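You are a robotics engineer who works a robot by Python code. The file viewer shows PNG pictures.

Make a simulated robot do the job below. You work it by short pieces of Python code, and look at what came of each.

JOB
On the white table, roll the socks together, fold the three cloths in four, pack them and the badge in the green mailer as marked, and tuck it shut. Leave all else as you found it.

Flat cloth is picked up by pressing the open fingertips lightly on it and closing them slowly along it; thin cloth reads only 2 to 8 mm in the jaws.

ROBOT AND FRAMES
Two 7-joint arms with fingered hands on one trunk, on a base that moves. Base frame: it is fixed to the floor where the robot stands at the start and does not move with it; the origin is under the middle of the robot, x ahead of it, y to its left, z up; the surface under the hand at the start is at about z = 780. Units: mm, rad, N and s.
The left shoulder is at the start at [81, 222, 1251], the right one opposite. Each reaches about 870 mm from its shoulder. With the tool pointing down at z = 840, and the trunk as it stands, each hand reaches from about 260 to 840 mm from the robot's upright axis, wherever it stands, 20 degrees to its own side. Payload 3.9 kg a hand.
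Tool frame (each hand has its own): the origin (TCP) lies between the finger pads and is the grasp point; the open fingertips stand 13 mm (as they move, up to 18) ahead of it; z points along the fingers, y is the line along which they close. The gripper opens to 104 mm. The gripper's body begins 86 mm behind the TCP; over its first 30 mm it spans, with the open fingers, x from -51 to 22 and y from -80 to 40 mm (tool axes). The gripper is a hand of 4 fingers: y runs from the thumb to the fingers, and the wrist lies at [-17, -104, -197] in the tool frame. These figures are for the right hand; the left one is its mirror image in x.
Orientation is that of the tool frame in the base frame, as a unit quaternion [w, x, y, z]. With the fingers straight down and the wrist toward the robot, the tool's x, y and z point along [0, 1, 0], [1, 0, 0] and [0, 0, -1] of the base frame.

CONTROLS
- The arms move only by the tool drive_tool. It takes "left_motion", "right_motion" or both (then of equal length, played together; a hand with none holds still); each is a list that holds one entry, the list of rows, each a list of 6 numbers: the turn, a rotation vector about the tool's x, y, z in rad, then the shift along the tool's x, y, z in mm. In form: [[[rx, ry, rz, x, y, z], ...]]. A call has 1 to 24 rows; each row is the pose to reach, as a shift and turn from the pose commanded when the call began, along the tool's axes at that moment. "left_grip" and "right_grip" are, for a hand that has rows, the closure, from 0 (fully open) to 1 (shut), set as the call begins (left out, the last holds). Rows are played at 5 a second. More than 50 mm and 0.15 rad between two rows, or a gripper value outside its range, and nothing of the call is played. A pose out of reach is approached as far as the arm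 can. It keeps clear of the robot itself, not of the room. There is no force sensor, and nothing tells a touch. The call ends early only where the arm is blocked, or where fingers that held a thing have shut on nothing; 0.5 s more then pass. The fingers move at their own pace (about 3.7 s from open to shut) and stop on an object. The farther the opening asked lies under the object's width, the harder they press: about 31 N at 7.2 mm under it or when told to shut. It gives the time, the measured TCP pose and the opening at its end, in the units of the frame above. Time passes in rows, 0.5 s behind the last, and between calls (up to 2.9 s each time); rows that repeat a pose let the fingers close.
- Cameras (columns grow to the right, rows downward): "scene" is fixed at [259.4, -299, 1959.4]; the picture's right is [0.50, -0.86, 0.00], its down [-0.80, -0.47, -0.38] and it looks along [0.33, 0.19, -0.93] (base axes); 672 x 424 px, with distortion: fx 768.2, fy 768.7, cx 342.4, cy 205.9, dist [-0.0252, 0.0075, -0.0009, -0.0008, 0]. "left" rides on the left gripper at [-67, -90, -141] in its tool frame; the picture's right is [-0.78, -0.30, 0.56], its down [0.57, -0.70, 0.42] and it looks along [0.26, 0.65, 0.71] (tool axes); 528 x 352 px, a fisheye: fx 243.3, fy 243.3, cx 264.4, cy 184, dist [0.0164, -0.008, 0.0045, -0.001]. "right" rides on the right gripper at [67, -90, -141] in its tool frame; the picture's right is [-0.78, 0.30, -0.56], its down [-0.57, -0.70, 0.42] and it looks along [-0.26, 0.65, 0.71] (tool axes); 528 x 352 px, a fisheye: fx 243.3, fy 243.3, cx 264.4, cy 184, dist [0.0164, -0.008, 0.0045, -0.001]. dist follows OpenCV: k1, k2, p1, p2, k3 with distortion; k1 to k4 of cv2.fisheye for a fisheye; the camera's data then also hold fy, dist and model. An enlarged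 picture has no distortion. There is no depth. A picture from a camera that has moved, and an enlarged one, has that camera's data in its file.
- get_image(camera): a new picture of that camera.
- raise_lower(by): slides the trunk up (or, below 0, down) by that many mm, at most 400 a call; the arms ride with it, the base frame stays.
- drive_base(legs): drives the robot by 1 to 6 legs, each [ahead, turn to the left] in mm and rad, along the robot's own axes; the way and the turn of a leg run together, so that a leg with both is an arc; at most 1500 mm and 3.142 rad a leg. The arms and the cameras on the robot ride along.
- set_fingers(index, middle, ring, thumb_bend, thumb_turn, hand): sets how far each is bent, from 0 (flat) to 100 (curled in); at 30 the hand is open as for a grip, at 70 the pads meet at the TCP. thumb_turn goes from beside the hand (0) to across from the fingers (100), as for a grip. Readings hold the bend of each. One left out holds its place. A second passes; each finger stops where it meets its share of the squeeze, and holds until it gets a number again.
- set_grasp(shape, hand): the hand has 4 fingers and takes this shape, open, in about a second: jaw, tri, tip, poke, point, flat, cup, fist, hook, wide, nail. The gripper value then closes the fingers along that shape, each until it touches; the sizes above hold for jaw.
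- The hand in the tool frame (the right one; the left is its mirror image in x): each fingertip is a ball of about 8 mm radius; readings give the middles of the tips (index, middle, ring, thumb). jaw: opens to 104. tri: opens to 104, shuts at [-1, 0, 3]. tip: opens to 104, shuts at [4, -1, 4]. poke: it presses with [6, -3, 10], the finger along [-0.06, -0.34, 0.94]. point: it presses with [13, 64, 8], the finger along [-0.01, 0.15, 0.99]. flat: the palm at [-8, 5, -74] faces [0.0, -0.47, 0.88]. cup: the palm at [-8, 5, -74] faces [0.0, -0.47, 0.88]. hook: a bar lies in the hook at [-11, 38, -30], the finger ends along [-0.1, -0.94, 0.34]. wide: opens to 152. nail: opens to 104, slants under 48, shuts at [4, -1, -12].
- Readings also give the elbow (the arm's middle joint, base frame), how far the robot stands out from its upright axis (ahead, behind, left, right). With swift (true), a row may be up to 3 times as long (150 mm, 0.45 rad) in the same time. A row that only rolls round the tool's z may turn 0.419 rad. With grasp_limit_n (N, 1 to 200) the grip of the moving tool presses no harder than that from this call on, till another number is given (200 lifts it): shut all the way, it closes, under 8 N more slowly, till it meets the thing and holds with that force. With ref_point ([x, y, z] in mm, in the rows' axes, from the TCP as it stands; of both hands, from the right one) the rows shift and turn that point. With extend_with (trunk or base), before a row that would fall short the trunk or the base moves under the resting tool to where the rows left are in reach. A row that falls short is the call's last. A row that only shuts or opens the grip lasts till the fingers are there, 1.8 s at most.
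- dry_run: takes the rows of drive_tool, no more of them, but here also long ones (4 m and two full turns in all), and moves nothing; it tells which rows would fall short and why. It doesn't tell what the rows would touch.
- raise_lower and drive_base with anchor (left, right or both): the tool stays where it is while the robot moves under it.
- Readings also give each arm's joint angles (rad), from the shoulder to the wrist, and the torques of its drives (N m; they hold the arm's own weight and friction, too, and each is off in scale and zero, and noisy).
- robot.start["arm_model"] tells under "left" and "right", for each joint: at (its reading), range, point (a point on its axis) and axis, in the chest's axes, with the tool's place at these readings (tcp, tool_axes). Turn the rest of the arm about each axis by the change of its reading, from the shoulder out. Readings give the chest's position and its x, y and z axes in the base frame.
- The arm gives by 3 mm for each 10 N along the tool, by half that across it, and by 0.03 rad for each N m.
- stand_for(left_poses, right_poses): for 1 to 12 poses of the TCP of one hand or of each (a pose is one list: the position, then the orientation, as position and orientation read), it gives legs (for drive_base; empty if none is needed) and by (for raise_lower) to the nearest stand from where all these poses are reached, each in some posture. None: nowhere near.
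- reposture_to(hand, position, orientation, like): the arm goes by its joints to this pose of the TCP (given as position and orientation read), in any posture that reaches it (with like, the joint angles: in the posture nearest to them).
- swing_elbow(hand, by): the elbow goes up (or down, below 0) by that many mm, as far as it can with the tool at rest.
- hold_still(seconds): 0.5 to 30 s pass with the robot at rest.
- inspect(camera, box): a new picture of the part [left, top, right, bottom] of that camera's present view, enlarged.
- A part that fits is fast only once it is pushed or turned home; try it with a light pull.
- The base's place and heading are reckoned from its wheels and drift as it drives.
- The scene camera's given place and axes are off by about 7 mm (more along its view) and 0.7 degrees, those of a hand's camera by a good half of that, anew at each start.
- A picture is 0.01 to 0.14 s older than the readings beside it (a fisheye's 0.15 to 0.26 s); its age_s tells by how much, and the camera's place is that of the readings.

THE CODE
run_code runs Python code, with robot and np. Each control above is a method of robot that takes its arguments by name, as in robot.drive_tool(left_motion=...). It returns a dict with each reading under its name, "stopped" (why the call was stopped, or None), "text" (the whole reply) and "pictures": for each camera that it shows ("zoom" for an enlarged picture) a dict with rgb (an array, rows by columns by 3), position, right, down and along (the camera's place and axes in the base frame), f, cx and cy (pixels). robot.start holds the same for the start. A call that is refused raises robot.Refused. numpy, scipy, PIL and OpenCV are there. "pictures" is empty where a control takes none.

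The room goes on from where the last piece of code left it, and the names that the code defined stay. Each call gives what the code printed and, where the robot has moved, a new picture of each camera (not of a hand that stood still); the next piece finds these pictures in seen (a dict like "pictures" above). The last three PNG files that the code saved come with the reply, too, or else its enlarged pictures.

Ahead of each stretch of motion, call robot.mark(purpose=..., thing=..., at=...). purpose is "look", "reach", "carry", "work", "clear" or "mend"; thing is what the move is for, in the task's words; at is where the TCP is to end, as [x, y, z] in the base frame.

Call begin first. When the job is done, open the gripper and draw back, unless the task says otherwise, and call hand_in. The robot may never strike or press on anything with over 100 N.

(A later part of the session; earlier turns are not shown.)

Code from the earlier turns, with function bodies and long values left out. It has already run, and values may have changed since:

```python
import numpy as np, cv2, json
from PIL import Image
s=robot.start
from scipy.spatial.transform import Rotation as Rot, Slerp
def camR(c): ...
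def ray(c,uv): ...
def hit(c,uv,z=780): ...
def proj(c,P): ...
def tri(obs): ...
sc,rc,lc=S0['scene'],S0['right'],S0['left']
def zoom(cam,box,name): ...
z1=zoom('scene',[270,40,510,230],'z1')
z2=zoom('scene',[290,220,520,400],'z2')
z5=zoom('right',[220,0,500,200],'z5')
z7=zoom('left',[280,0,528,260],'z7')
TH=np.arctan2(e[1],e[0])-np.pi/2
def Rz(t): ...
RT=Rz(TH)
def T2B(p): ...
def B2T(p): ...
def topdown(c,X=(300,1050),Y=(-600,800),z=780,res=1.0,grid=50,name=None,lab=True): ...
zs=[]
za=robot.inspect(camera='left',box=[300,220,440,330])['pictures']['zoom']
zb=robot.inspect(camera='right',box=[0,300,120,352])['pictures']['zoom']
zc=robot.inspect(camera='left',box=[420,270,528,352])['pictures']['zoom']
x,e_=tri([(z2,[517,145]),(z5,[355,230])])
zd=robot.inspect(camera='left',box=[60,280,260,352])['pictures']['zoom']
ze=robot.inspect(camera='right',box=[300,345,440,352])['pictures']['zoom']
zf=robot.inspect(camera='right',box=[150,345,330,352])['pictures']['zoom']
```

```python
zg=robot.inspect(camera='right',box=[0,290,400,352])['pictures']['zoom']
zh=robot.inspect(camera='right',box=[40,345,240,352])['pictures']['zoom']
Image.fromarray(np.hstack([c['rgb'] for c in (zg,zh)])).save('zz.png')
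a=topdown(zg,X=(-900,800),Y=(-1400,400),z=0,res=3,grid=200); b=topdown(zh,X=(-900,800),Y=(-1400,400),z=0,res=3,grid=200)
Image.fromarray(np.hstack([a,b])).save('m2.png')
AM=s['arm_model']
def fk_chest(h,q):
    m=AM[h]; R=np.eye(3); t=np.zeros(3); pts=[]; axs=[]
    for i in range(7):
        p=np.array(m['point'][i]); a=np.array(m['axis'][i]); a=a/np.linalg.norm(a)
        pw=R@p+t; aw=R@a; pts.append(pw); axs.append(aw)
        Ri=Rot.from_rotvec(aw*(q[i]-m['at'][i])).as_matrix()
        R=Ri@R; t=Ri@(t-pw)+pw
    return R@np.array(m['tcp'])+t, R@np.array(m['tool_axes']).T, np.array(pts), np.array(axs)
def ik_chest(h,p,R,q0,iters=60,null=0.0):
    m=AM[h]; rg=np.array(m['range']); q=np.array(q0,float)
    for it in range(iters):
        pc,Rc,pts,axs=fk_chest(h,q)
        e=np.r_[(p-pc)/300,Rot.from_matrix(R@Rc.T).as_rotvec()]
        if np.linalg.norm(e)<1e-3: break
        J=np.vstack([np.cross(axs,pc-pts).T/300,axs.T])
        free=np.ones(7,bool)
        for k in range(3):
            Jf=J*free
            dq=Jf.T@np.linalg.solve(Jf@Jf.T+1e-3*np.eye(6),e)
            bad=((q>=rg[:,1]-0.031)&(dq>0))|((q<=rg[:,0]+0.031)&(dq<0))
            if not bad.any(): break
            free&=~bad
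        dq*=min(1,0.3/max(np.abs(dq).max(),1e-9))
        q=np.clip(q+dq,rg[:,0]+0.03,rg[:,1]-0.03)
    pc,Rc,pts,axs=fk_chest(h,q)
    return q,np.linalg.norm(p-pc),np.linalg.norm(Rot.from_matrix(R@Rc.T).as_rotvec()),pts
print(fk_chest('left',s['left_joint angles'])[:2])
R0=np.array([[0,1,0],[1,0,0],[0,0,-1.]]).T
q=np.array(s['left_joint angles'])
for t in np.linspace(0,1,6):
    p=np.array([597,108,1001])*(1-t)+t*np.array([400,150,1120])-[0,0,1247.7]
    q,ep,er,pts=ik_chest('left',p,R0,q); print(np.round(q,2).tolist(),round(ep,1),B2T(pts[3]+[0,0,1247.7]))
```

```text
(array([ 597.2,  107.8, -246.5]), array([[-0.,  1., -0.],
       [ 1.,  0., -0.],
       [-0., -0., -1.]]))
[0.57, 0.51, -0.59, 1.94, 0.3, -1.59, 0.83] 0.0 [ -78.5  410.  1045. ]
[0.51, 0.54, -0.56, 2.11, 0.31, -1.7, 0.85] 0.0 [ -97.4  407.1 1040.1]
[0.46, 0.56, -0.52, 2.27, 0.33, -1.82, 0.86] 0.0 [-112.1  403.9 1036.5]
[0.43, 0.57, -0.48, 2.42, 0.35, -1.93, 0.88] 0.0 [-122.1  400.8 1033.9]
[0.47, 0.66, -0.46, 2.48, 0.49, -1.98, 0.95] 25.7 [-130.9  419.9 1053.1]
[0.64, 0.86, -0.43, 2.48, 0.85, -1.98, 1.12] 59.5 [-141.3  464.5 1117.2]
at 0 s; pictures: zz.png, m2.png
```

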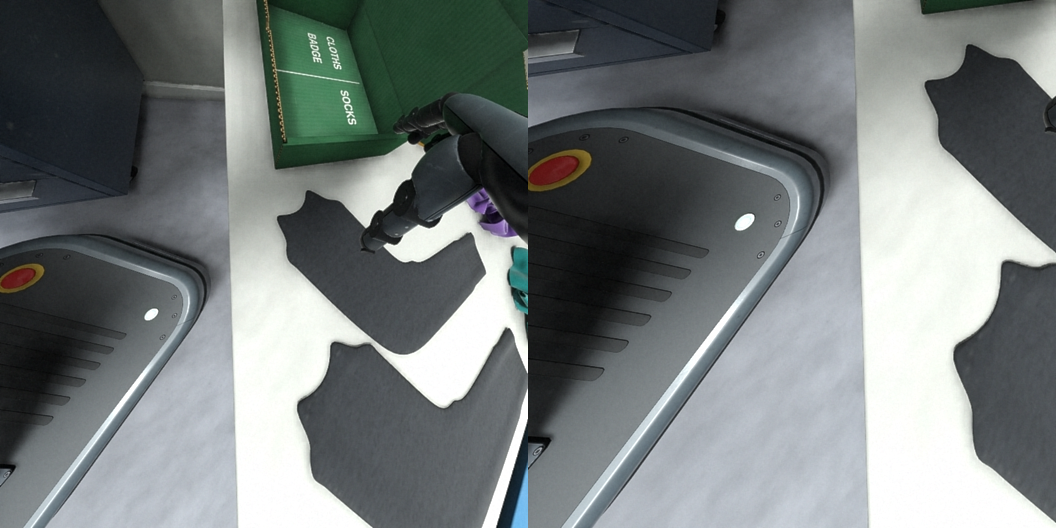

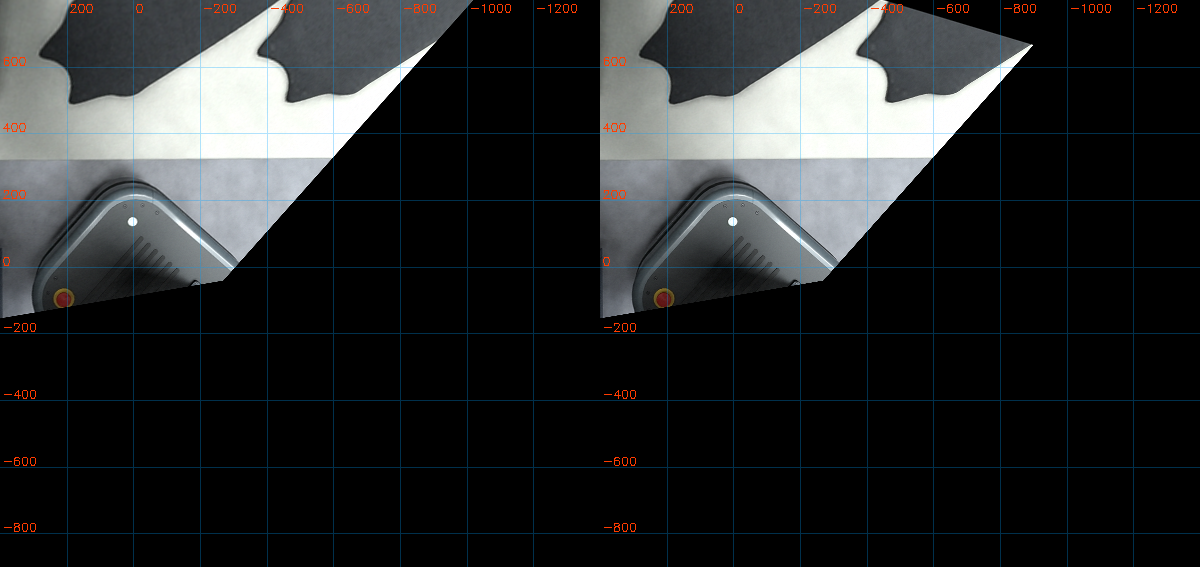

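```python
ST=dict(s)
CMD={}
def q2R(q): return Rot.from_quat([q[1],q[2],q[3],q[0]]).as_matrix()
def R2q(R):
    x,y,z,w=Rot.from_matrix(R).as_quat(); return [w,x,y,z]
def meas(h): return B2T(ST[h+'_position']), RT.T@q2R(ST[h+'_orientation'])
def sync(*hs):
    for h in (hs or ('left','right')): CMD[h]=meas(h)
def ori(yaw=0,pitch=0,roll=0):
    # yaw about Z (deg, + left); pitch + : fingers point toward the tool's +y side; roll + : fingers point toward tool +x side
    return Rz(np.radians(yaw))@R0@Rot.from_euler('x',-np.radians(pitch)).as_matrix()@Rot.from_euler('y',np.radians(roll)).as_matrix()
def ypr(R):
    a=Rot.from_matrix(R0.T@R).as_euler('ZXY',degrees=True); return np.array([-a[0],-a[1],a[2]])
def upd(r):
    for k,v in r.items():
        if k not in('pictures',): ST[k]=v
    return r
def chestT():
    return B2T(ST['chest position']), RT.T@np.array(ST['chest axes']).T
def show(hs=('left','right')):
    for h in hs:
        p,R=meas(h)
        print(h,'p',p,'ypr',ypr(R),'w',ST[h+'_gripper_width'],'dcmd',p-CMD[h][0],'elb',B2T(ST[h+'_elbow']),'q',np.round(ST[h+'_joint angles'],2).tolist())
    c,Rc=chestT(); print('chest',c,'head',round(np.degrees(np.arctan2(Rc[1,0],Rc[0,0])),1),'t',ST['clock'],'stopped',ST['stopped'])
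def mark(purpose,thing,atT): robot.mark(purpose=purpose,thing=thing,at=[float(v) for v in T2B(atT)])
sync()
print(ypr(ori(10,20,5)), ori(0,20,0)[:,2])
mark('reach','socks',[500,-100,1100])
upd(robot.raise_lower(by=170)); sync(); show()
upd(robot.drive_base(legs=[[0,TH-0.62],[103,0],[0,0.62]])); sync(); show(); print(ST['text'])
```

```text
[10. 20.  5.] [ 0.3  0.  -0.9]
left p [ 315.   519.5 1170.6] ypr [48.8 -0.5 -0.2] w 103.7 dcmd [0. 0. 0.] elb [ -76.9  409.9 1214.9] q [0.57, 0.5, -0.59, 1.93, 0.31, -1.6, 0.84]
right p [ 488.8  134.6 1086.8] ypr [48.4 -0.2 -0.4] w 103.7 dcmd [0. 0. 0.] elb [ 167.5 -120.  1130.9] q [-0.27, -0.06, -0.04, 2.39, -0.02, -1.49, -0.08]
chest [   0.3    0.3 1417.4] head 48.5 t 2.6 stopped None
left p [ 681.    29.8 1170.9] ypr [-1.1 -0.4 -0.2] w 103.7 dcmd [0. 0. 0.] elb [ 345.5  259.3 1215. ] q [0.57, 0.5, -0.59, 1.93, 0.31, -1.6, 0.84]
right p [ 498.6 -350.3 1086.9] ypr [-1.6 -0.2 -0.4] w 103.7 dcmd [0. 0. 0.] elb [  97.6 -268.9 1131. ] q [-0.27, -0.06, -0.04, 2.39, -0.02, -1.49, -0.08]
chest [  81.4  -63.6 1417.3] head -1.4 t 9.7 stopped None
clock: 9.7
left_position: [473.4, -490.5, 1170.9]
left_orientation: [-0.003, 0.939, 0.345, -0.003]
left_gripper_width: 103.7
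left_shape: jaw
left_bend: [30.0, 30.0, 30.0, 30.0, 98.0]
left_fingertips: [[-11.9, 59.5, 3.7], [10.7, 60.0, 3.8], [34.9, 60.2, 0.5], [0.0, -60.2, 0.8]]
left_joint angles: [0.569, 0.501, -0.588, 1.932, 0.309, -1.602, 0.836]
left_joint torques: [13.36, 2.42, 7.32, 5.94, -1.18, 0.35, 0.12]
left_elbow: [423.1, -87.1, 1215.0]
right_position: [67.8, -605.6, 1086.9]
right_orientation: [0.0, 0.94, 0.341, -0.004]
right_gripper_width: 103.7
right_shape: jaw
right_bend: [30.0, 30.0, 30.0, 30.0, 98.0]
right_fingertips: [[12.3, 59.1, 3.5], [-10.3, 60.4, 3.9], [-34.6, 59.7, 0.5], [-0.4, -59.9, 0.3]]
right_joint angles: [-0.271, -0.056, -0.038, 2.388, -0.016, -1.489, -0.077]
right_joint torques: [4.57, 0.37, -0.74, 8.53, -0.68, 0.65, 0.01]
right_elbow: [-136.8, -251.2, 1131.0]
trunk travel left (down, up): [-870.0, 70.0]
robot x, y, heading: [8.6, -99.8, -0.878]
stands out: [680.0, 240.0, 400.0, 330.0]
chest position: [6.3, -103.1, 1417.3]
chest axes: [[0.644, -0.7651, -0.0003], [0.7651, 0.644, 0.0001], [0.0001, -0.0003, 1.0]]
at 10 s; pictures: scene, right, left
```

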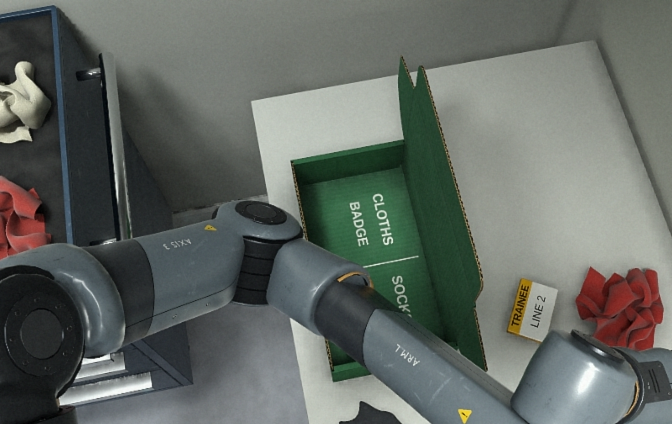

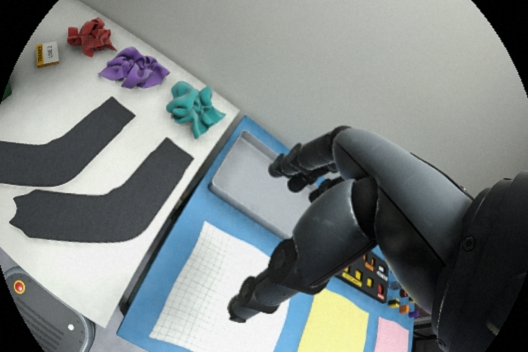

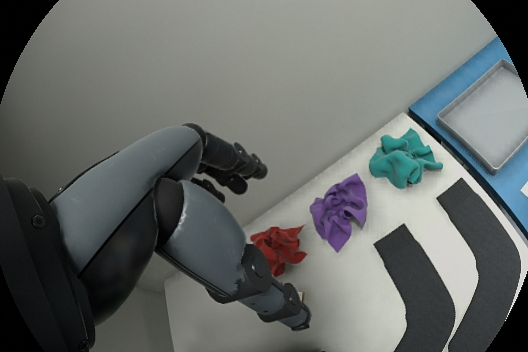

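```python
S1=dict(seen)
topdown(S1['right'],X=(300,1050),Y=(-500,400),res=1,grid=50,name='m1'); topdown(S1['left'],X=(300,1050),Y=(-500,400),res=1,grid=50,name='m2')
def zoomT(cam,cT,half,z=780,c0=None):
    # enlarged picture round a table point
    c0=c0 or robot.get_image(camera=cam)['pictures'][cam]
    P=np.array([[cT[0]+a*half,cT[1]+b*half,z] for a in(-1,0,1) for b in (-1,0,1)])
    uv=proj(c0,T2B(P)); H,W=c0['rgb'].shape[:2]
    l,t=np.clip(uv.min(0),[0,0],[W-20,H-20]); r_,b=np.clip(uv.max(0),[20,20],[W,H])
    return robot.inspect(camera=cam,box=[int(l),int(t),int(max(r_,l+20)),int(max(b,t+20))])['pictures']['zoom']
zz=[zoomT('left',c,90,c0=S1['left']) for c in([890,210],[890,10],[900,-180])]
zz2=[zoomT('right',c,90,c0=S1['right']) for c in([890,210],[890,10],[900,-180])]
Image.fromarray(np.vstack([np.hstack([c['rgb'] for c in zz]),np.hstack([c['rgb'] for c in zz2])])).save('zz.png')
```

```text
at 10 s; pictures: m1.png, m2.png, zz.png
```

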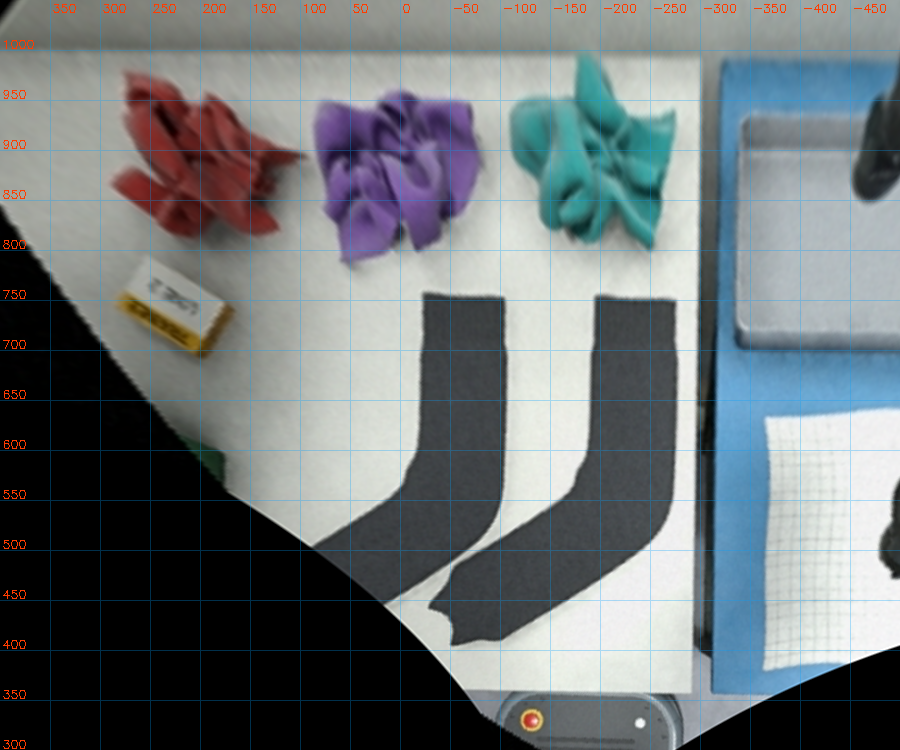

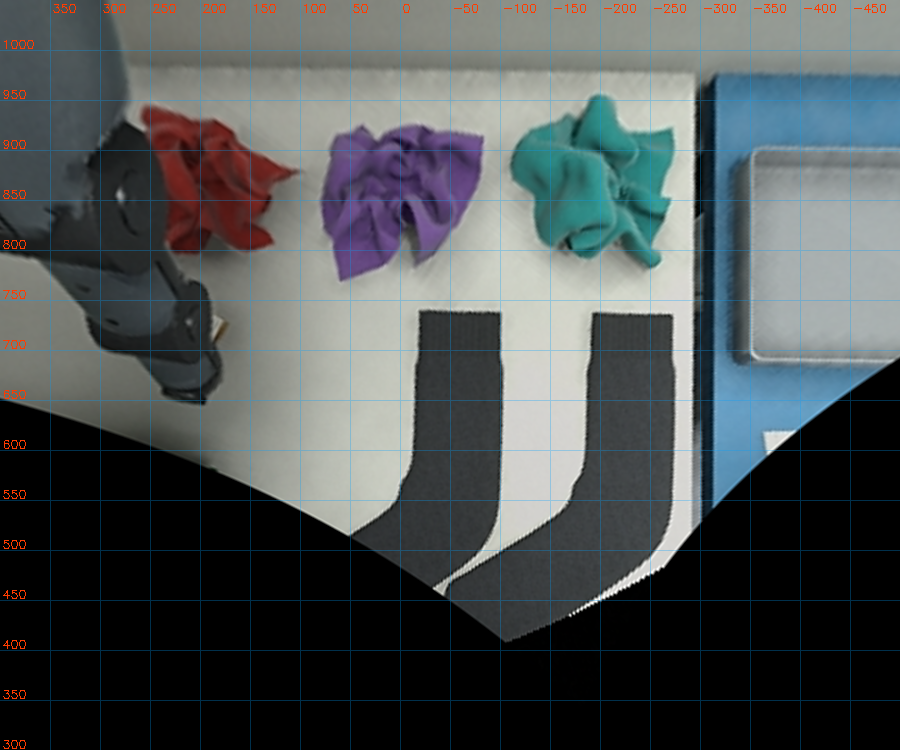

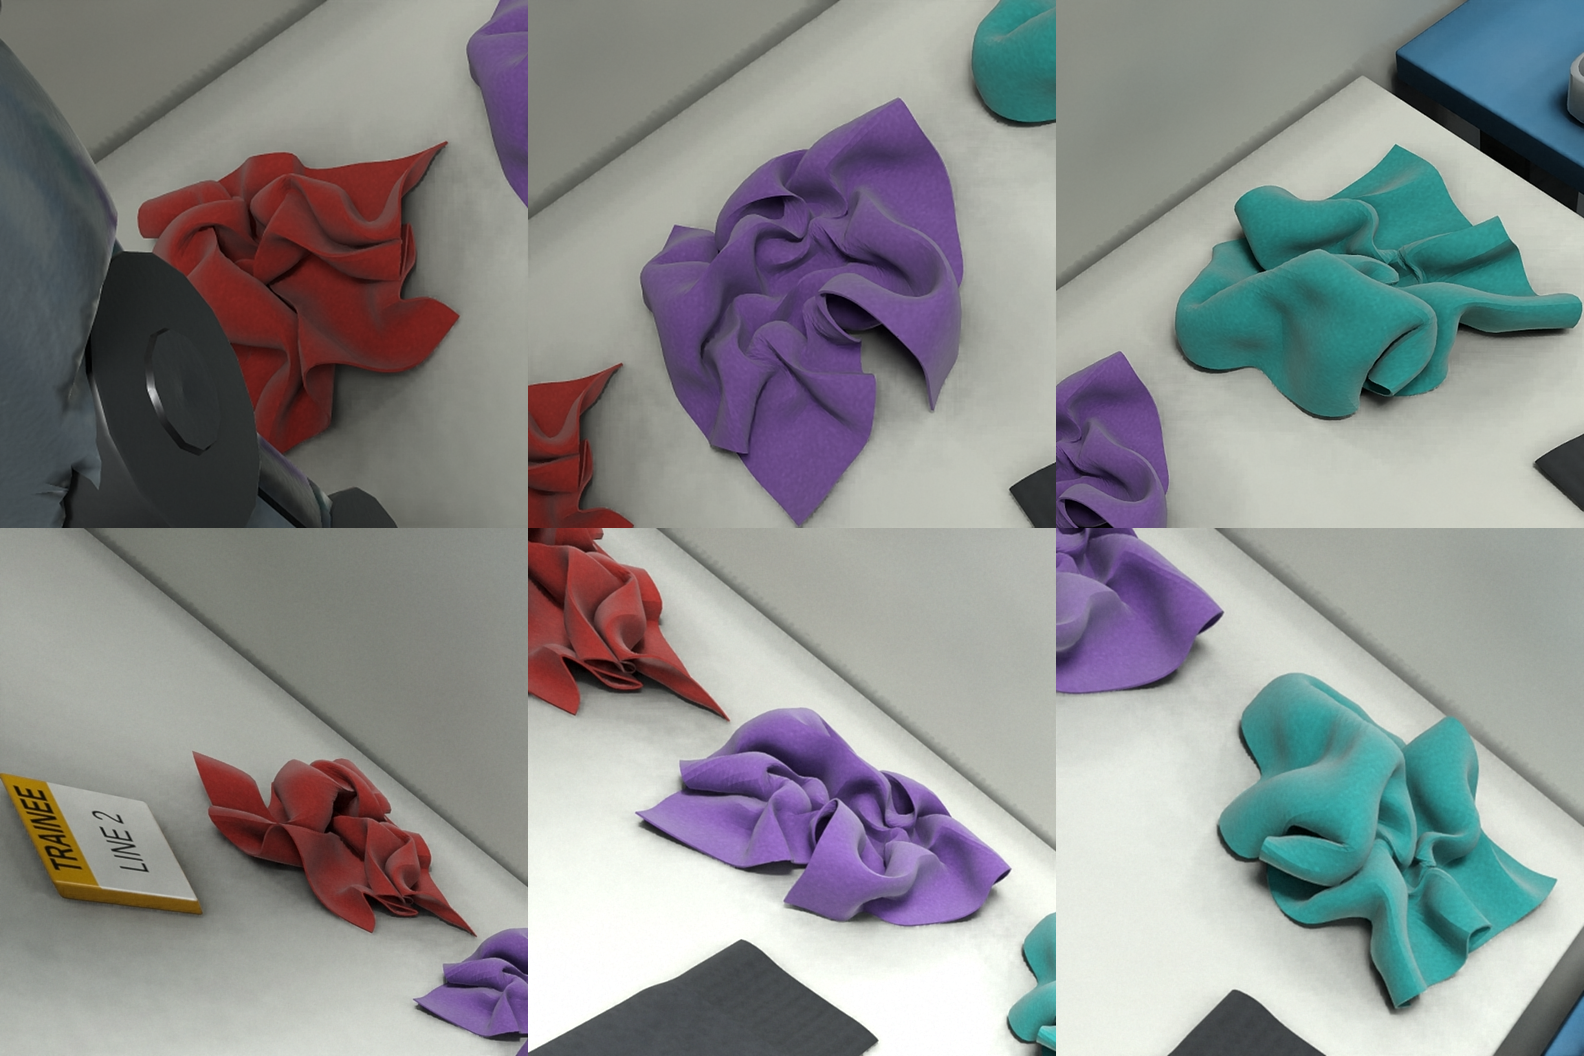

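```python
from scipy.interpolate import PchipInterpolator
LOG=[]   # pictures with poses, for calibration
def keep(tag,pics):
    for k,c in pics.items():
        if k in('left','right'): LOG.append((tag,k,c,meas(k)))
keep('s1',S1)
def ang(Ra,Rb): return np.linalg.norm(Rot.from_matrix(Ra.T@Rb).as_rotvec())
def plan(W,step=35,astep=0.11,n=None,ease=True,lin=False,start=None):
    st=start or CMD
    P={h:[st[h]]+[(np.array(p,float),R) for p,R in w] for h,w in W.items()}
    for h in P:
        for i in range(1,len(P[h])):
            if P[h][i][1] is None: P[h][i]=(P[h][i][0],P[h][i-1][1])
    def cost(w): return np.array([max(np.linalg.norm(w[i+1][0]-w[i][0])/step,ang(w[i][1],w[i+1][1])/astep,1e-3) for i in range(len(w)-1)])
    C={h:cost(w) for h,w in P.items()}
    if len({len(c) for c in C.values()})==1:
        c=np.max(list(C.values()),axis=0); C={h:c for h in C}
    tot=max(c.sum() for c in C.values())
    N=n or max(1,int(np.ceil(tot+(1.0 if ease and tot>2 else 0))))
    while True:
        if ease and N>=4:
            w=np.ones(N); w[0]=w[-1]=0.55; u=np.cumsum(w)/w.sum()
        else: u=np.arange(1,N+1)/N
        u=np.clip(u,0,1); out={}; ok=True
        for h,w in P.items():
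            t=np.r_[0,np.cumsum(C[h])]/C[h].sum(); t[-1]=1
            pp=np.array([a for a,b in w])
            pos=np.c_[[np.interp(u,t,pp[:,k]) for k in range(3)]].T if lin else PchipInterpolator(t,pp)(u)
            RR=Slerp(t,Rot.from_matrix([b for a,b in w]))(u).as_matrix()
            out[h]=list(zip(pos,RR)); seq=[w[0]]+out[h]
            for a,b in zip(seq[:-1],seq[1:]):
                if np.linalg.norm(a[0]-b[0])>49 or ang(a[1],b[1])>0.147: ok=False
        if ok: return out
        N+=1
def rows(h,seq,start=None):
    p0,Ra=start or CMD[h]
    return [[*map(float,Rot.from_matrix(Ra.T@R).as_rotvec()),*map(float,Ra.T@(p-p0))] for p,R in seq]
def play(seqs,lg=None,rg=None,quiet=False,**kw):
    N=len(next(iter(seqs.values()))); k=int(np.ceil(N/24)); sz=int(np.ceil(N/k))
    for i in range(0,N,sz):
        a=dict(kw)
        for h,sq in seqs.items():
            a[h+'_motion']=[rows(h,sq[i:i+sz])]
            g=lg if h=='left' else rg
            if g is not None and i==0: a[h+'_grip']=float(g)
        r=upd(robot.drive_tool(**a))
        for h,sq in seqs.items(): CMD[h]=sq[i:i+sz][-1]
        extra=[l for l in r['text'].split('\n') if l.split(':')[0] not in r and l.strip()]
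        if extra: print('TEXT',extra)
        if r['stopped']:
            print('STOPPED',r['stopped']); sync(*seqs.keys()); break
    if not quiet: show(tuple(seqs.keys()))
    return r
def go(L=None,R=None,lg=None,rg=None,step=35,astep=0.11,n=None,ease=True,lin=False,hold=0,**kw):
    W={}
    if L is not None: W['left']=L
    if R is not None: W['right']=R
    sq=plan(W,step,astep,n,ease,lin)
    for h in sq: sq[h]=sq[h]+[sq[h][-1]]*hold
    return play(sq,lg,rg,**kw)
def sim(L=None,R=None,q0=None,start=None,every=3,verbose=True,dz=0,**kw):
    W={h:w for h,w in(('left',L),('right',R)) if w is not None}
    sq=plan(W,start=start,**kw); c,Rc=chestT(); c=c+[0,0,dz]; res={}
    for h,w in sq.items():
        q=np.array((q0 or {}).get(h,ST[h+'_joint angles'])); worst=0
        for i,(p,Rr) in enumerate(w):
            q,ep,er,pts=ik_chest(h,Rc.T@(p-c),Rc.T@Rr,q); worst=max(worst,ep,er*200)
            if verbose and (i%every==0 or i==len(w)-1): print(h[0],i,p,np.round(q,2).tolist(),'err',round(ep,1),round(er,2),'elb',Rc@pts[3]+c,'wr',Rc@pts[5]+c)
        res[h]=(q,worst)
    return res
def dry(L=None,R=None):
    a={}
    for h,w in(('left',L),('right',R)):
        if w is not None: a[h+'_motion']=[rows(h,[(np.array(p,float),Rr) for p,Rr in w])]
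    t=robot.dry_run(**a)['text']; print(t); return t
mark('reach','left sock',[449,92,870])
upd(robot.raise_lower(by=-170)); sync()
c,Rc=chestT()
for h in CMD: CMD[h]=(CMD[h][0],Rc@R0)
Lw=[([540,20,960],ori(-10)),([449,80,880],ori(-40))]
Rw=[([600,-230,900],ori(0)),([708,-61,870],ori(0))]
sim(Lw,Rw); dry(Lw,Rw)
```

```text
l 0 [661.5  27.3 998.5] [0.52, 0.51, -0.6, 2.0, 0.29, -1.61, 0.84] err 0.0 0.0 elb [ 333.4  264.8 1038. ] wr [ 557.9   48.3 1195. ]
l 3 [569.8  20.2 973. ] [0.3, 0.58, -0.68, 2.29, 0.19, -1.62, 0.85] err 0.0 0.0 elb [ 270.7  292.3 1014.6] wr [ 468.6   50.8 1169.5]
l 6 [508.1  25.4 941.4] [0.09, 0.71, -0.73, 2.44, 0.17, -1.45, 0.75] err 0.0 0.0 elb [ 209.9  329.8 1018.8] wr [ 414.1   73.8 1137.9]
l 9 [463.1  56.5 902.6] [-0.35, 0.35, -0.48, 2.48, 0.17, -1.37, -0.0] err 0.1 0.0 elb [ 77.9 242.1 979.4] wr [ 384.2  126.8 1099.1]
l 11 [449.  80. 880.] [-0.44, 0.33, -0.36, 2.48, 0.33, -1.32, -0.25] err 0.0 0.0 elb [ 51.7 239.4 987. ] wr [ 379.8  159.9 1076.6]
r 0 [ 510.6 -336.6  916.1] [-0.24, -0.06, -0.07, 2.35, -0.04, -1.48, -0.05] err 0.0 0.0 elb [ 105.5 -266.4  960. ] wr [ 405.8 -351.3 1112.6]
r 3 [ 574.3 -263.3  905.3] [-0.07, -0.12, -0.21, 2.12, -0.2, -1.43, 0.08] err 0.0 0.0 elb [ 155.3 -249.1  959.5] wr [ 469.7 -279.6 1101.8]
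r 6 [ 631.4 -185.9  892.7] [0.1, -0.19, -0.29, 1.85, -0.31, -1.36, 0.23] err 0.0 0.0 elb [ 203.5 -226.3  968.9] wr [ 527.  -202.8 1089.2]
r 9 [ 683.4 -104.6  878.2] [0.31, -0.26, -0.32, 1.51, -0.39, -1.27, 0.41] err 0.0 0.0 elb [ 253.5 -201.1  990.2] wr [ 579.  -121.5 1074.7]
r 11 [708. -61. 870.] [0.44, -0.3, -0.32, 1.3, -0.41, -1.21, 0.52] err 0.0 0.0 elb [ 281.2 -187.3 1007.8] wr [ 603.6  -77.9 1066.5]
every row is in reach
left fingertips at the last pose, as now bent (base frame): [[345.0, -343.0, 877.0], [368.0, -344.0, 876.0], [392.0, -343.0, 880.0], [353.0, -224.0, 880.0]]
right fingertips at the last pose, as now bent (base frame): [[471.0, -609.0, 863.0], [454.0, -625.0, 862.0], [436.0, -641.0, 867.0], [383.0, -527.0, 866.0]]
at 12 s; pictures: scene, right, left
```

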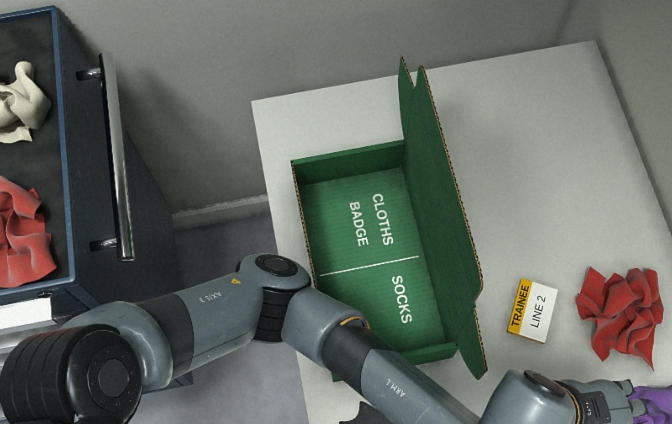

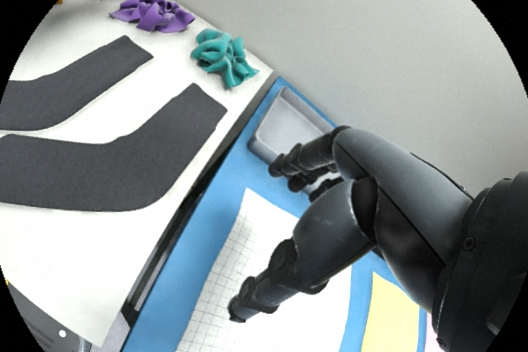

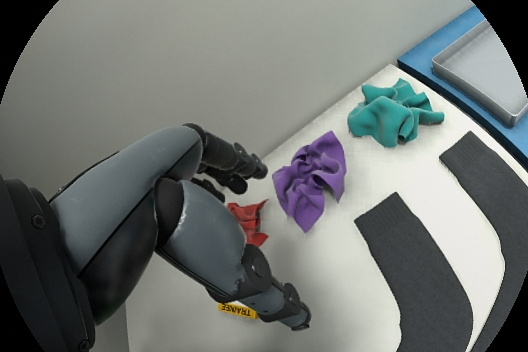

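```python
S2=dict(seen); keep('s2',S2)
zz=[zoomT('left',[745,-60],45,c0=S2['left']),zoomT('right',[745,-235],45,c0=S2['right']),zoomT('right',[520,-250],45,c0=S2['right'])]
Image.fromarray(np.hstack([c['rgb'] for c in zz])).save('zz.png')
a=topdown(S2['right'],X=(340,1020),Y=(-320,300),res=1,grid=50); b=topdown(S2['left'],X=(340,1020),Y=(-320,300),res=1,grid=50)
Image.fromarray(np.hstack([a,b])).save('m1.png')
zs_=robot.inspect(camera='scene',box=[320,380,420,424])['pictures']['zoom']; Image.fromarray(zs_['rgb']).save('m2.png')
```

```text
at 12 s; pictures: zz.png, m1.png, m2.png
```

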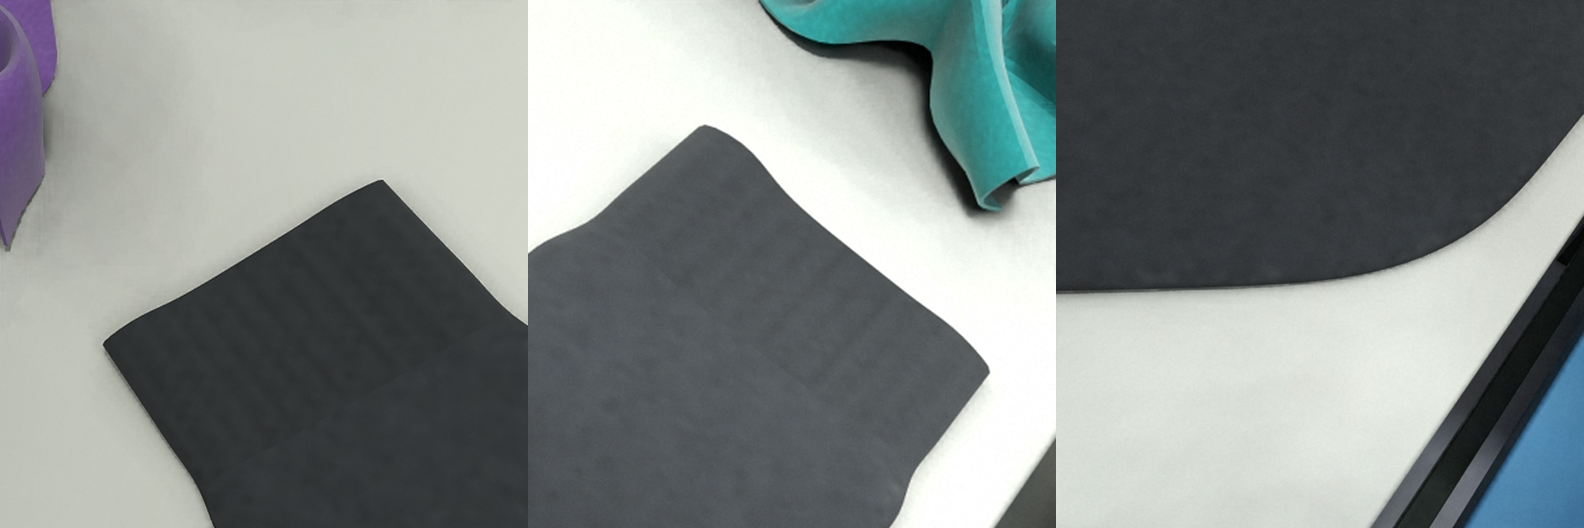

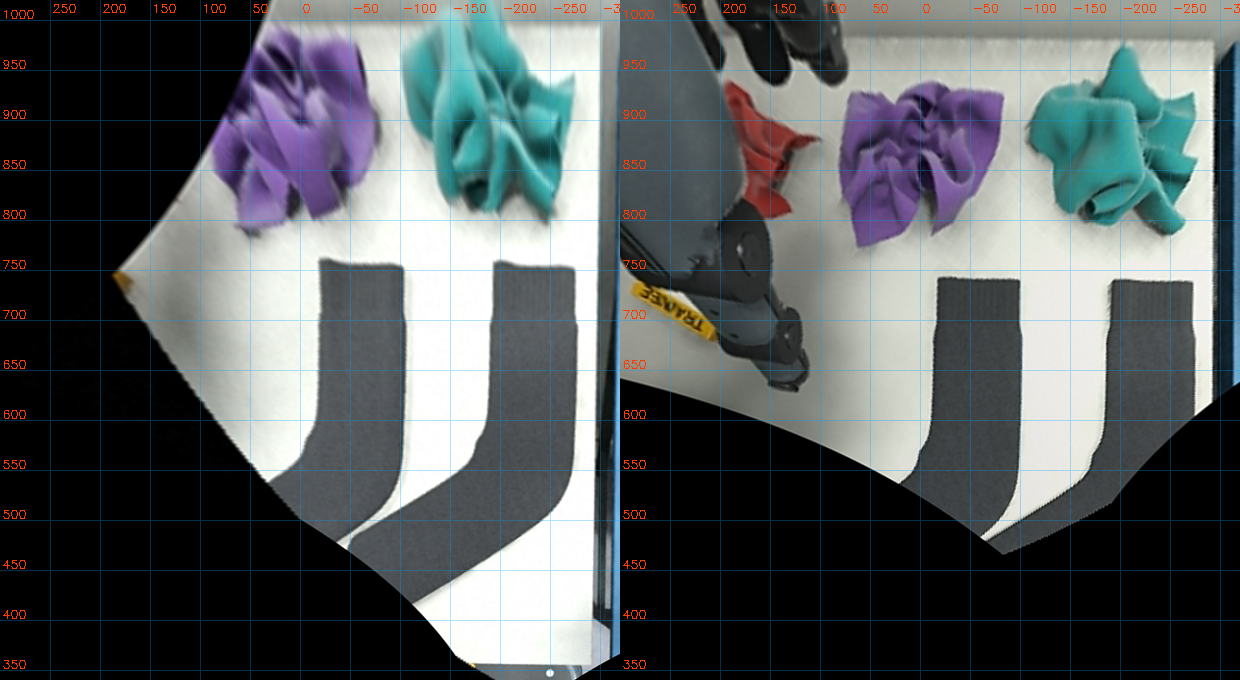

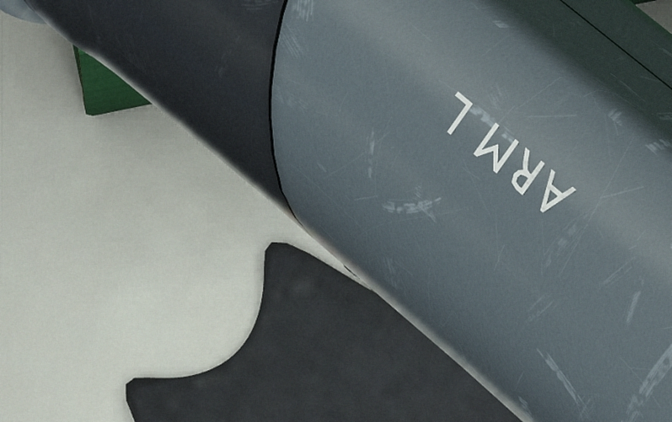

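```python
Lw=[([545,15,950],ori(-15)),([452,80,850],ori(-55))]
Rw=[([600,-230,890],ori(0)),([708,-60,850],ori(0))]
mark('reach','left sock',[452,80,850])
r=go(Lw,Rw,lg=0.45,rg=0.45,step=38)
print(ST['left_fingertips'],ST['right_fingertips'],ST['left_bend'])
S3=dict(r['pictures']); keep('s3',S3)
def tipsT(h):
    p,R=meas(h); return np.array(ST[h+'_fingertips'])@R.T+p
def draw(c,pts,col=(255,255,0),rad=8,im=None):
    im=np.ascontiguousarray(c['rgb']).copy() if im is None else im
    for P in pts:
        uv=proj(c,T2B(P)); d=np.linalg.norm(T2B(P)-c['position'])
        if abs(uv[0])<3000 and abs(uv[1])<3000: cv2.circle(im,(int(round(uv[0])),int(round(uv[1]))),max(2,int(rad*c['f']/d)),col,1,cv2.LINE_AA)
    return im
def tipzoom(h,pad=45,c0=None):
    c0=c0 or robot.get_image(camera=h)['pictures'][h]
    uv=proj(c0,T2B(tipsT(h))); l,t=uv.min(0)-pad; r_,b=uv.max(0)+pad
    return robot.inspect(camera=h,box=[int(max(l,0)),int(max(t,0)),int(min(r_,528)),int(min(b,352))])['pictures']['zoom']
zl,zr=tipzoom('left',25,S3['left']),tipzoom('right',25,S3['right'])
Image.fromarray(np.hstack([draw(zl,tipsT('left')),draw(zr,tipsT('right'))])).resize((1584,792),Image.LANCZOS).save('zz.png')
a=topdown(S3['right'],X=(340,900),Y=(-320,250),res=1,grid=50); b=topdown(S3['left'],X=(340,900),Y=(-320,250),res=1,grid=50)
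Image.fromarray(np.hstack([b,a])).save('m1.png')
```

```text
left p [450.8  78.4 850.6] ypr [-54.8   0.1  -0.5] w 57.8 dcmd [-1.2 -1.6  0.6] elb [ 157.9  414.  1110.2] q [-0.13, 1.14, -0.65, 2.41, 0.68, -0.8, 0.07]
right p [708.8 -62.  846.6] ypr [-0.3 -0.1 -0.5] w 57.9 dcmd [ 0.8 -2.  -3.4] elb [ 346.2 -310.1 1032. ] q [0.66, 0.22, -0.9, 1.36, 0.1, -1.23, 1.04]
chest [  81.1  -63.3 1247.1] head -1.4 t 15.2 stopped None
[[-10.5, 35.6, 4.2], [11.3, 36.9, 4.1], [32.8, 37.2, 0.1], [0.3, -37.5, 2.5]] [[10.0, 36.4, 3.6], [-10.8, 36.2, 4.4], [-33.3, 37.0, -0.1], [0.1, -36.2, 2.8]] [48.0, 48.0, 48.0, 47.0, 100.0]
Traceback (most recent call last):
  File "code14", line 20, in <module>
    zl,zr=tipzoom('left',25,S3['left']),tipzoom('right',25,S3['right'])
                            ~~^^^^^^^^
KeyError: 'left'
at 15 s; pictures: scene, right, left
```

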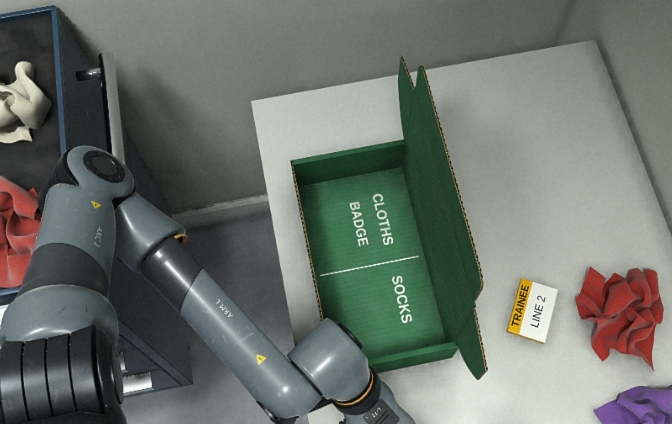

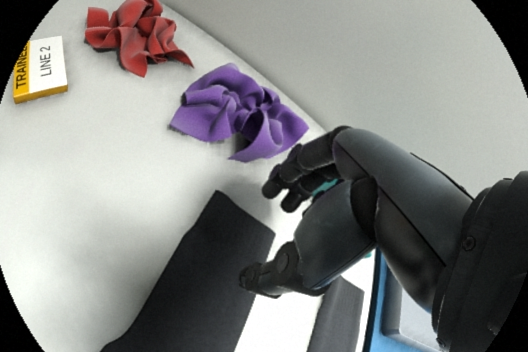

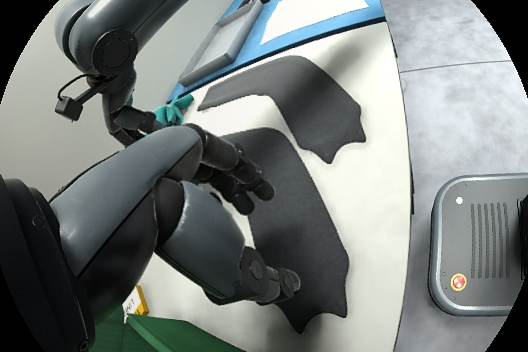

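```python
S3=dict(seen); keep('s3',S3)
zl,zr=tipzoom('left',25,S3['left']),tipzoom('right',25,S3['right'])
def bright(im,g=0.6): return (255*(im/255.)**g).astype(np.uint8)
Image.fromarray(np.hstack([draw(zl,tipsT('left'),im=bright(zl['rgb'])),draw(zr,tipsT('right'),im=bright(zr['rgb']))])).resize((1584,792),Image.LANCZOS).save('zz.png')
a=topdown(S3['right'],X=(340,900),Y=(-320,300),res=1,grid=50); b=topdown(S3['left'],X=(340,900),Y=(-320,300),res=1,grid=50)
Image.fromarray(np.hstack([b,a])).save('m1.png')
```

```text
at 15 s; pictures: zz.png, m1.png
```

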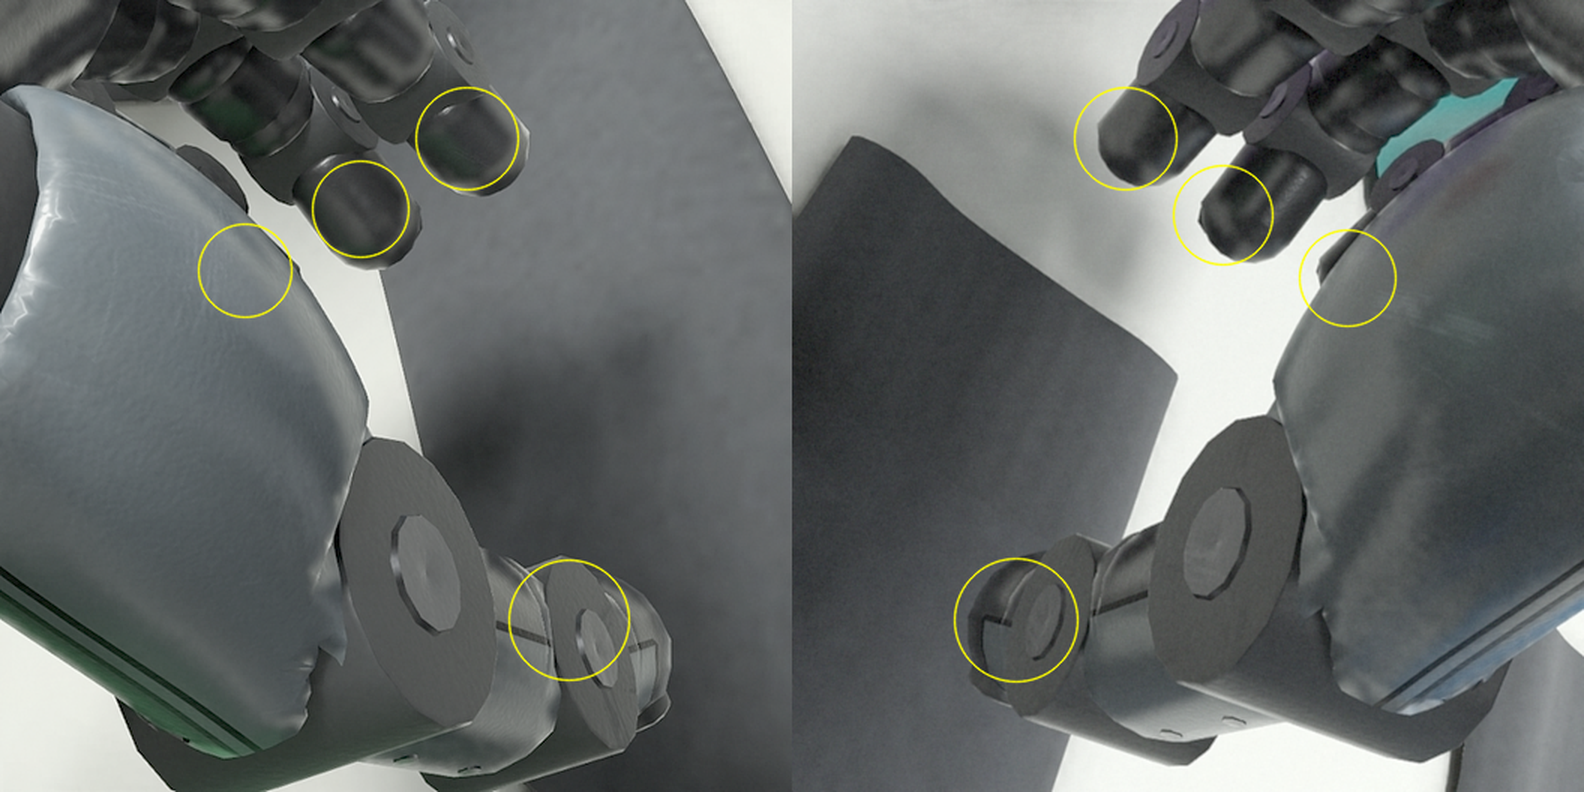

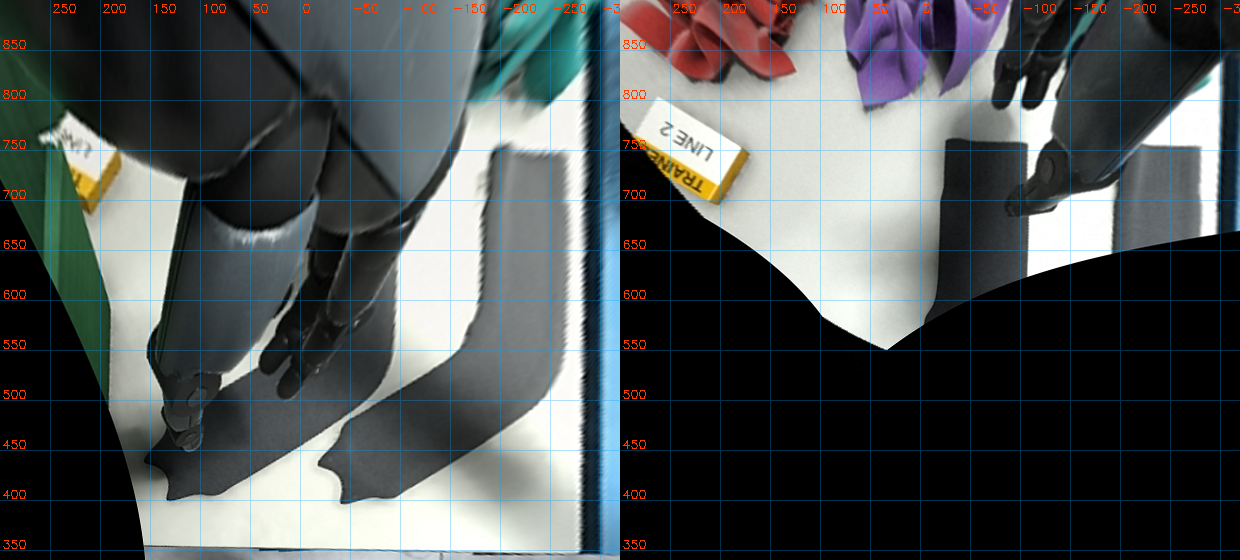

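```python
def syncp(*hs):
    for h in (hs or ('left','right')): CMD[h]=(meas(h)[0],CMD[h][1])
def force(h,tau0):
    # rough force at the TCP from the change in joint torques
    c,Rc=chestT(); q=ST[h+'_joint angles']; pc,Rr,pts,axs=fk_chest(h,q)
    J=np.cross(axs,pc-pts)/1000.; dt=np.array(ST[h+'_joint torques'])-tau0
    return -Rc@np.linalg.lstsq(J,dt,rcond=None)[0]
def tau(h): return np.array(ST[h+'_joint torques'])
syncp(); sync()
t0={h:tau(h) for h in CMD}
mark('reach','left sock',[446,91,794])
r=go([([446,91,815],ori(-57,-1)),([446,91,794],ori(-57,-1))],[([713,-61,815],ori(0,-1)),([713,-61,794],ori(0,-1))],step=12)
for h in CMD: print(h,force(h,t0[h]),tau(h)-t0[h],ST[h+'_fingertips'],ST[h+'_bend']); print(tipsT(h))
```

```text
left p [445.5  90.7 794.8] ypr [-57.1  -1.2  -0.2] w 57.8 dcmd [-0.5 -0.3  0.8] elb [ 155.6  406.9 1097.9] q [-0.12, 1.1, -0.74, 2.27, 0.67, -0.71, -0.04]
right p [713.2 -60.2 796.2] ypr [ 0.3 -0.8  0.1] w 58.0 dcmd [0.2 0.8 2.2] elb [ 351.3 -305.2 1034.9] q [0.68, 0.21, -0.99, 1.2, 0.13, -1.08, 1.1]
chest [  80.4  -63.3 1247.3] head -1.4 t 16.7 stopped None
left [ 2.5 -1.2 -3.5] [-0.5  0.2  0.2  0.9  0.  -0.1  0.1] [[-10.5, 35.6, 4.2], [11.5, 36.0, 4.1], [32.8, 37.2, 0.1], [0.3, -37.5, 2.5]] [48.0, 48.0, 48.0, 47.0, 100.0]
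[[455.9  55.2 789.9]
 [474.6  66.8 789.9]
 [493.2  77.3 793.8]
 [425.3 122.4 793.1]]
right [-2.2 -1.9  6.1] [-1.9 -0.5 -1.4 -1.5  0.5 -0.2  0.1] [[10.0, 36.4, 3.6], [-10.8, 36.2, 4.4], [-33.3, 37.0, -0.1], [0.1, -36.2, 2.8]] [48.0, 49.0, 48.0, 47.0, 100.0]
[[749.5 -50.  792.1]
 [749.4 -70.8 791.3]
 [750.4 -93.3 795.7]
 [677.  -60.2 793.9]]
at 17 s; pictures: scene, right, left
```

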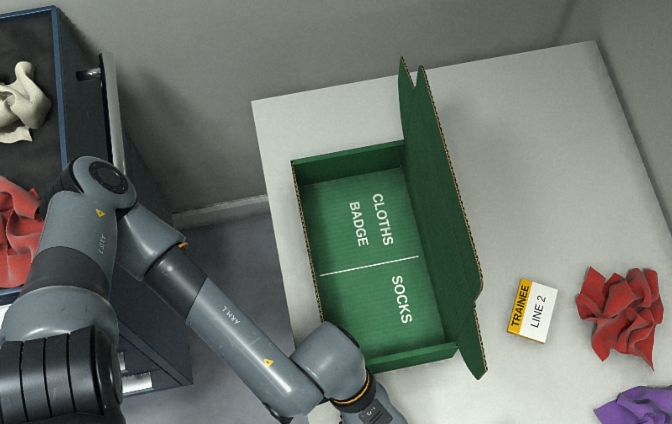

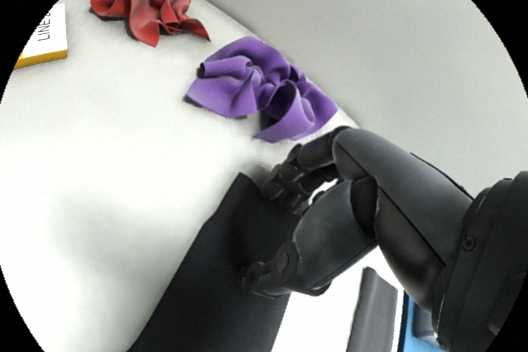

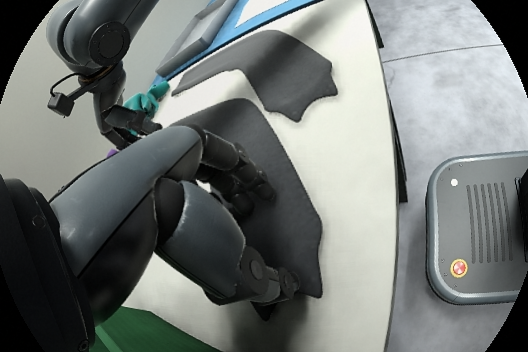

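```python
keep('s4',seen)
fd=np.array([np.cos(np.radians(-57)),np.sin(np.radians(-57)),0])
mark('reach','left sock',[460,69,791])
pl=np.array([446,91,791.]); pr=np.array([713,-61,793.])
r=go([(pl,ori(-57,1.5,1.5))],[(pr,ori(0,1.5,-1.5))],n=2)
for h in CMD: print(h,force(h,t0[h]),tipsT(h)[:,2])
r=go([(pl+fd*26,None)],[(pr+[-26,0,0],None)],lg=1,rg=1,n=10,ease=False,hold=2)
for h in CMD: print(h,force(h,t0[h]),ST[h+'_fingertips'],ST[h+'_bend'],tipsT(h)[:,2])
zl,zr=tipzoom('left',50),tipzoom('right',50)
Image.fromarray(np.hstack([bright(zl['rgb']),bright(zr['rgb'])])).save('zz.png')
```

```text
left p [445.3  90.3 793.3] ypr [-57.    1.    1.4] w 57.8 dcmd [-0.7 -0.7  2.3] elb [ 145.6  406.5 1097. ] q [-0.16, 1.09, -0.73, 2.27, 0.62, -0.66, -0.05]
right p [712.5 -59.7 795.8] ypr [ 0.4  1.1 -1.2] w 58.4 dcmd [-0.5  1.3  2.8] elb [ 349.1 -304.5 1033.1] q [0.68, 0.21, -1.01, 1.2, 0.08, -1.08, 1.13]
chest [  80.1  -63.5 1247.5] head -1.4 t 17.6 stopped None
left [-0.3  1.7  4.2] [789.4 790.1 794.6 789.7]
right [-0.5 -0.   5.9] [792.7 792.9 797.3 791.9]
left p [459.4  69.  793.2] ypr [-57.    1.3   1.4] w 0.0 dcmd [-0.7 -0.2  2.2] elb [ 159.1  393.2 1076.9] q [-0.1, 1.02, -0.76, 2.23, 0.59, -0.71, -0.04]
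right p [686.7 -59.3 796.3] ypr [ 0.4  1.3 -1.2] w 0.0 dcmd [-0.3  1.7  3.3] elb [ 333.2 -317.3 1022.1] q [0.61, 0.24, -1.02, 1.32, 0.03, -1.13, 1.15]
chest [  80.   -63.2 1247.4] head -1.4 t 20.5 stopped None
left [-2.1  3.   7.3] [[-7.2, 2.8, 5.0], [11.3, 2.1, 4.3], [29.0, -0.6, 1.0], [1.1, -13.2, 2.5]] [70.0, 71.0, 72.0, 68.0, 100.0] [788.1 789.2 792.9 790.4]
right [-0.6 -0.7  6.8] [[7.0, 2.1, 4.3], [-10.7, 3.2, 3.8], [-28.8, 0.0, 0.5], [-0.7, -10.5, 3.9]] [70.0, 71.0, 72.0, 70.0, 100.0] [791.9 792.8 796.4 792.2]
at 21 s; pictures: scene, right, left, zz.png
```

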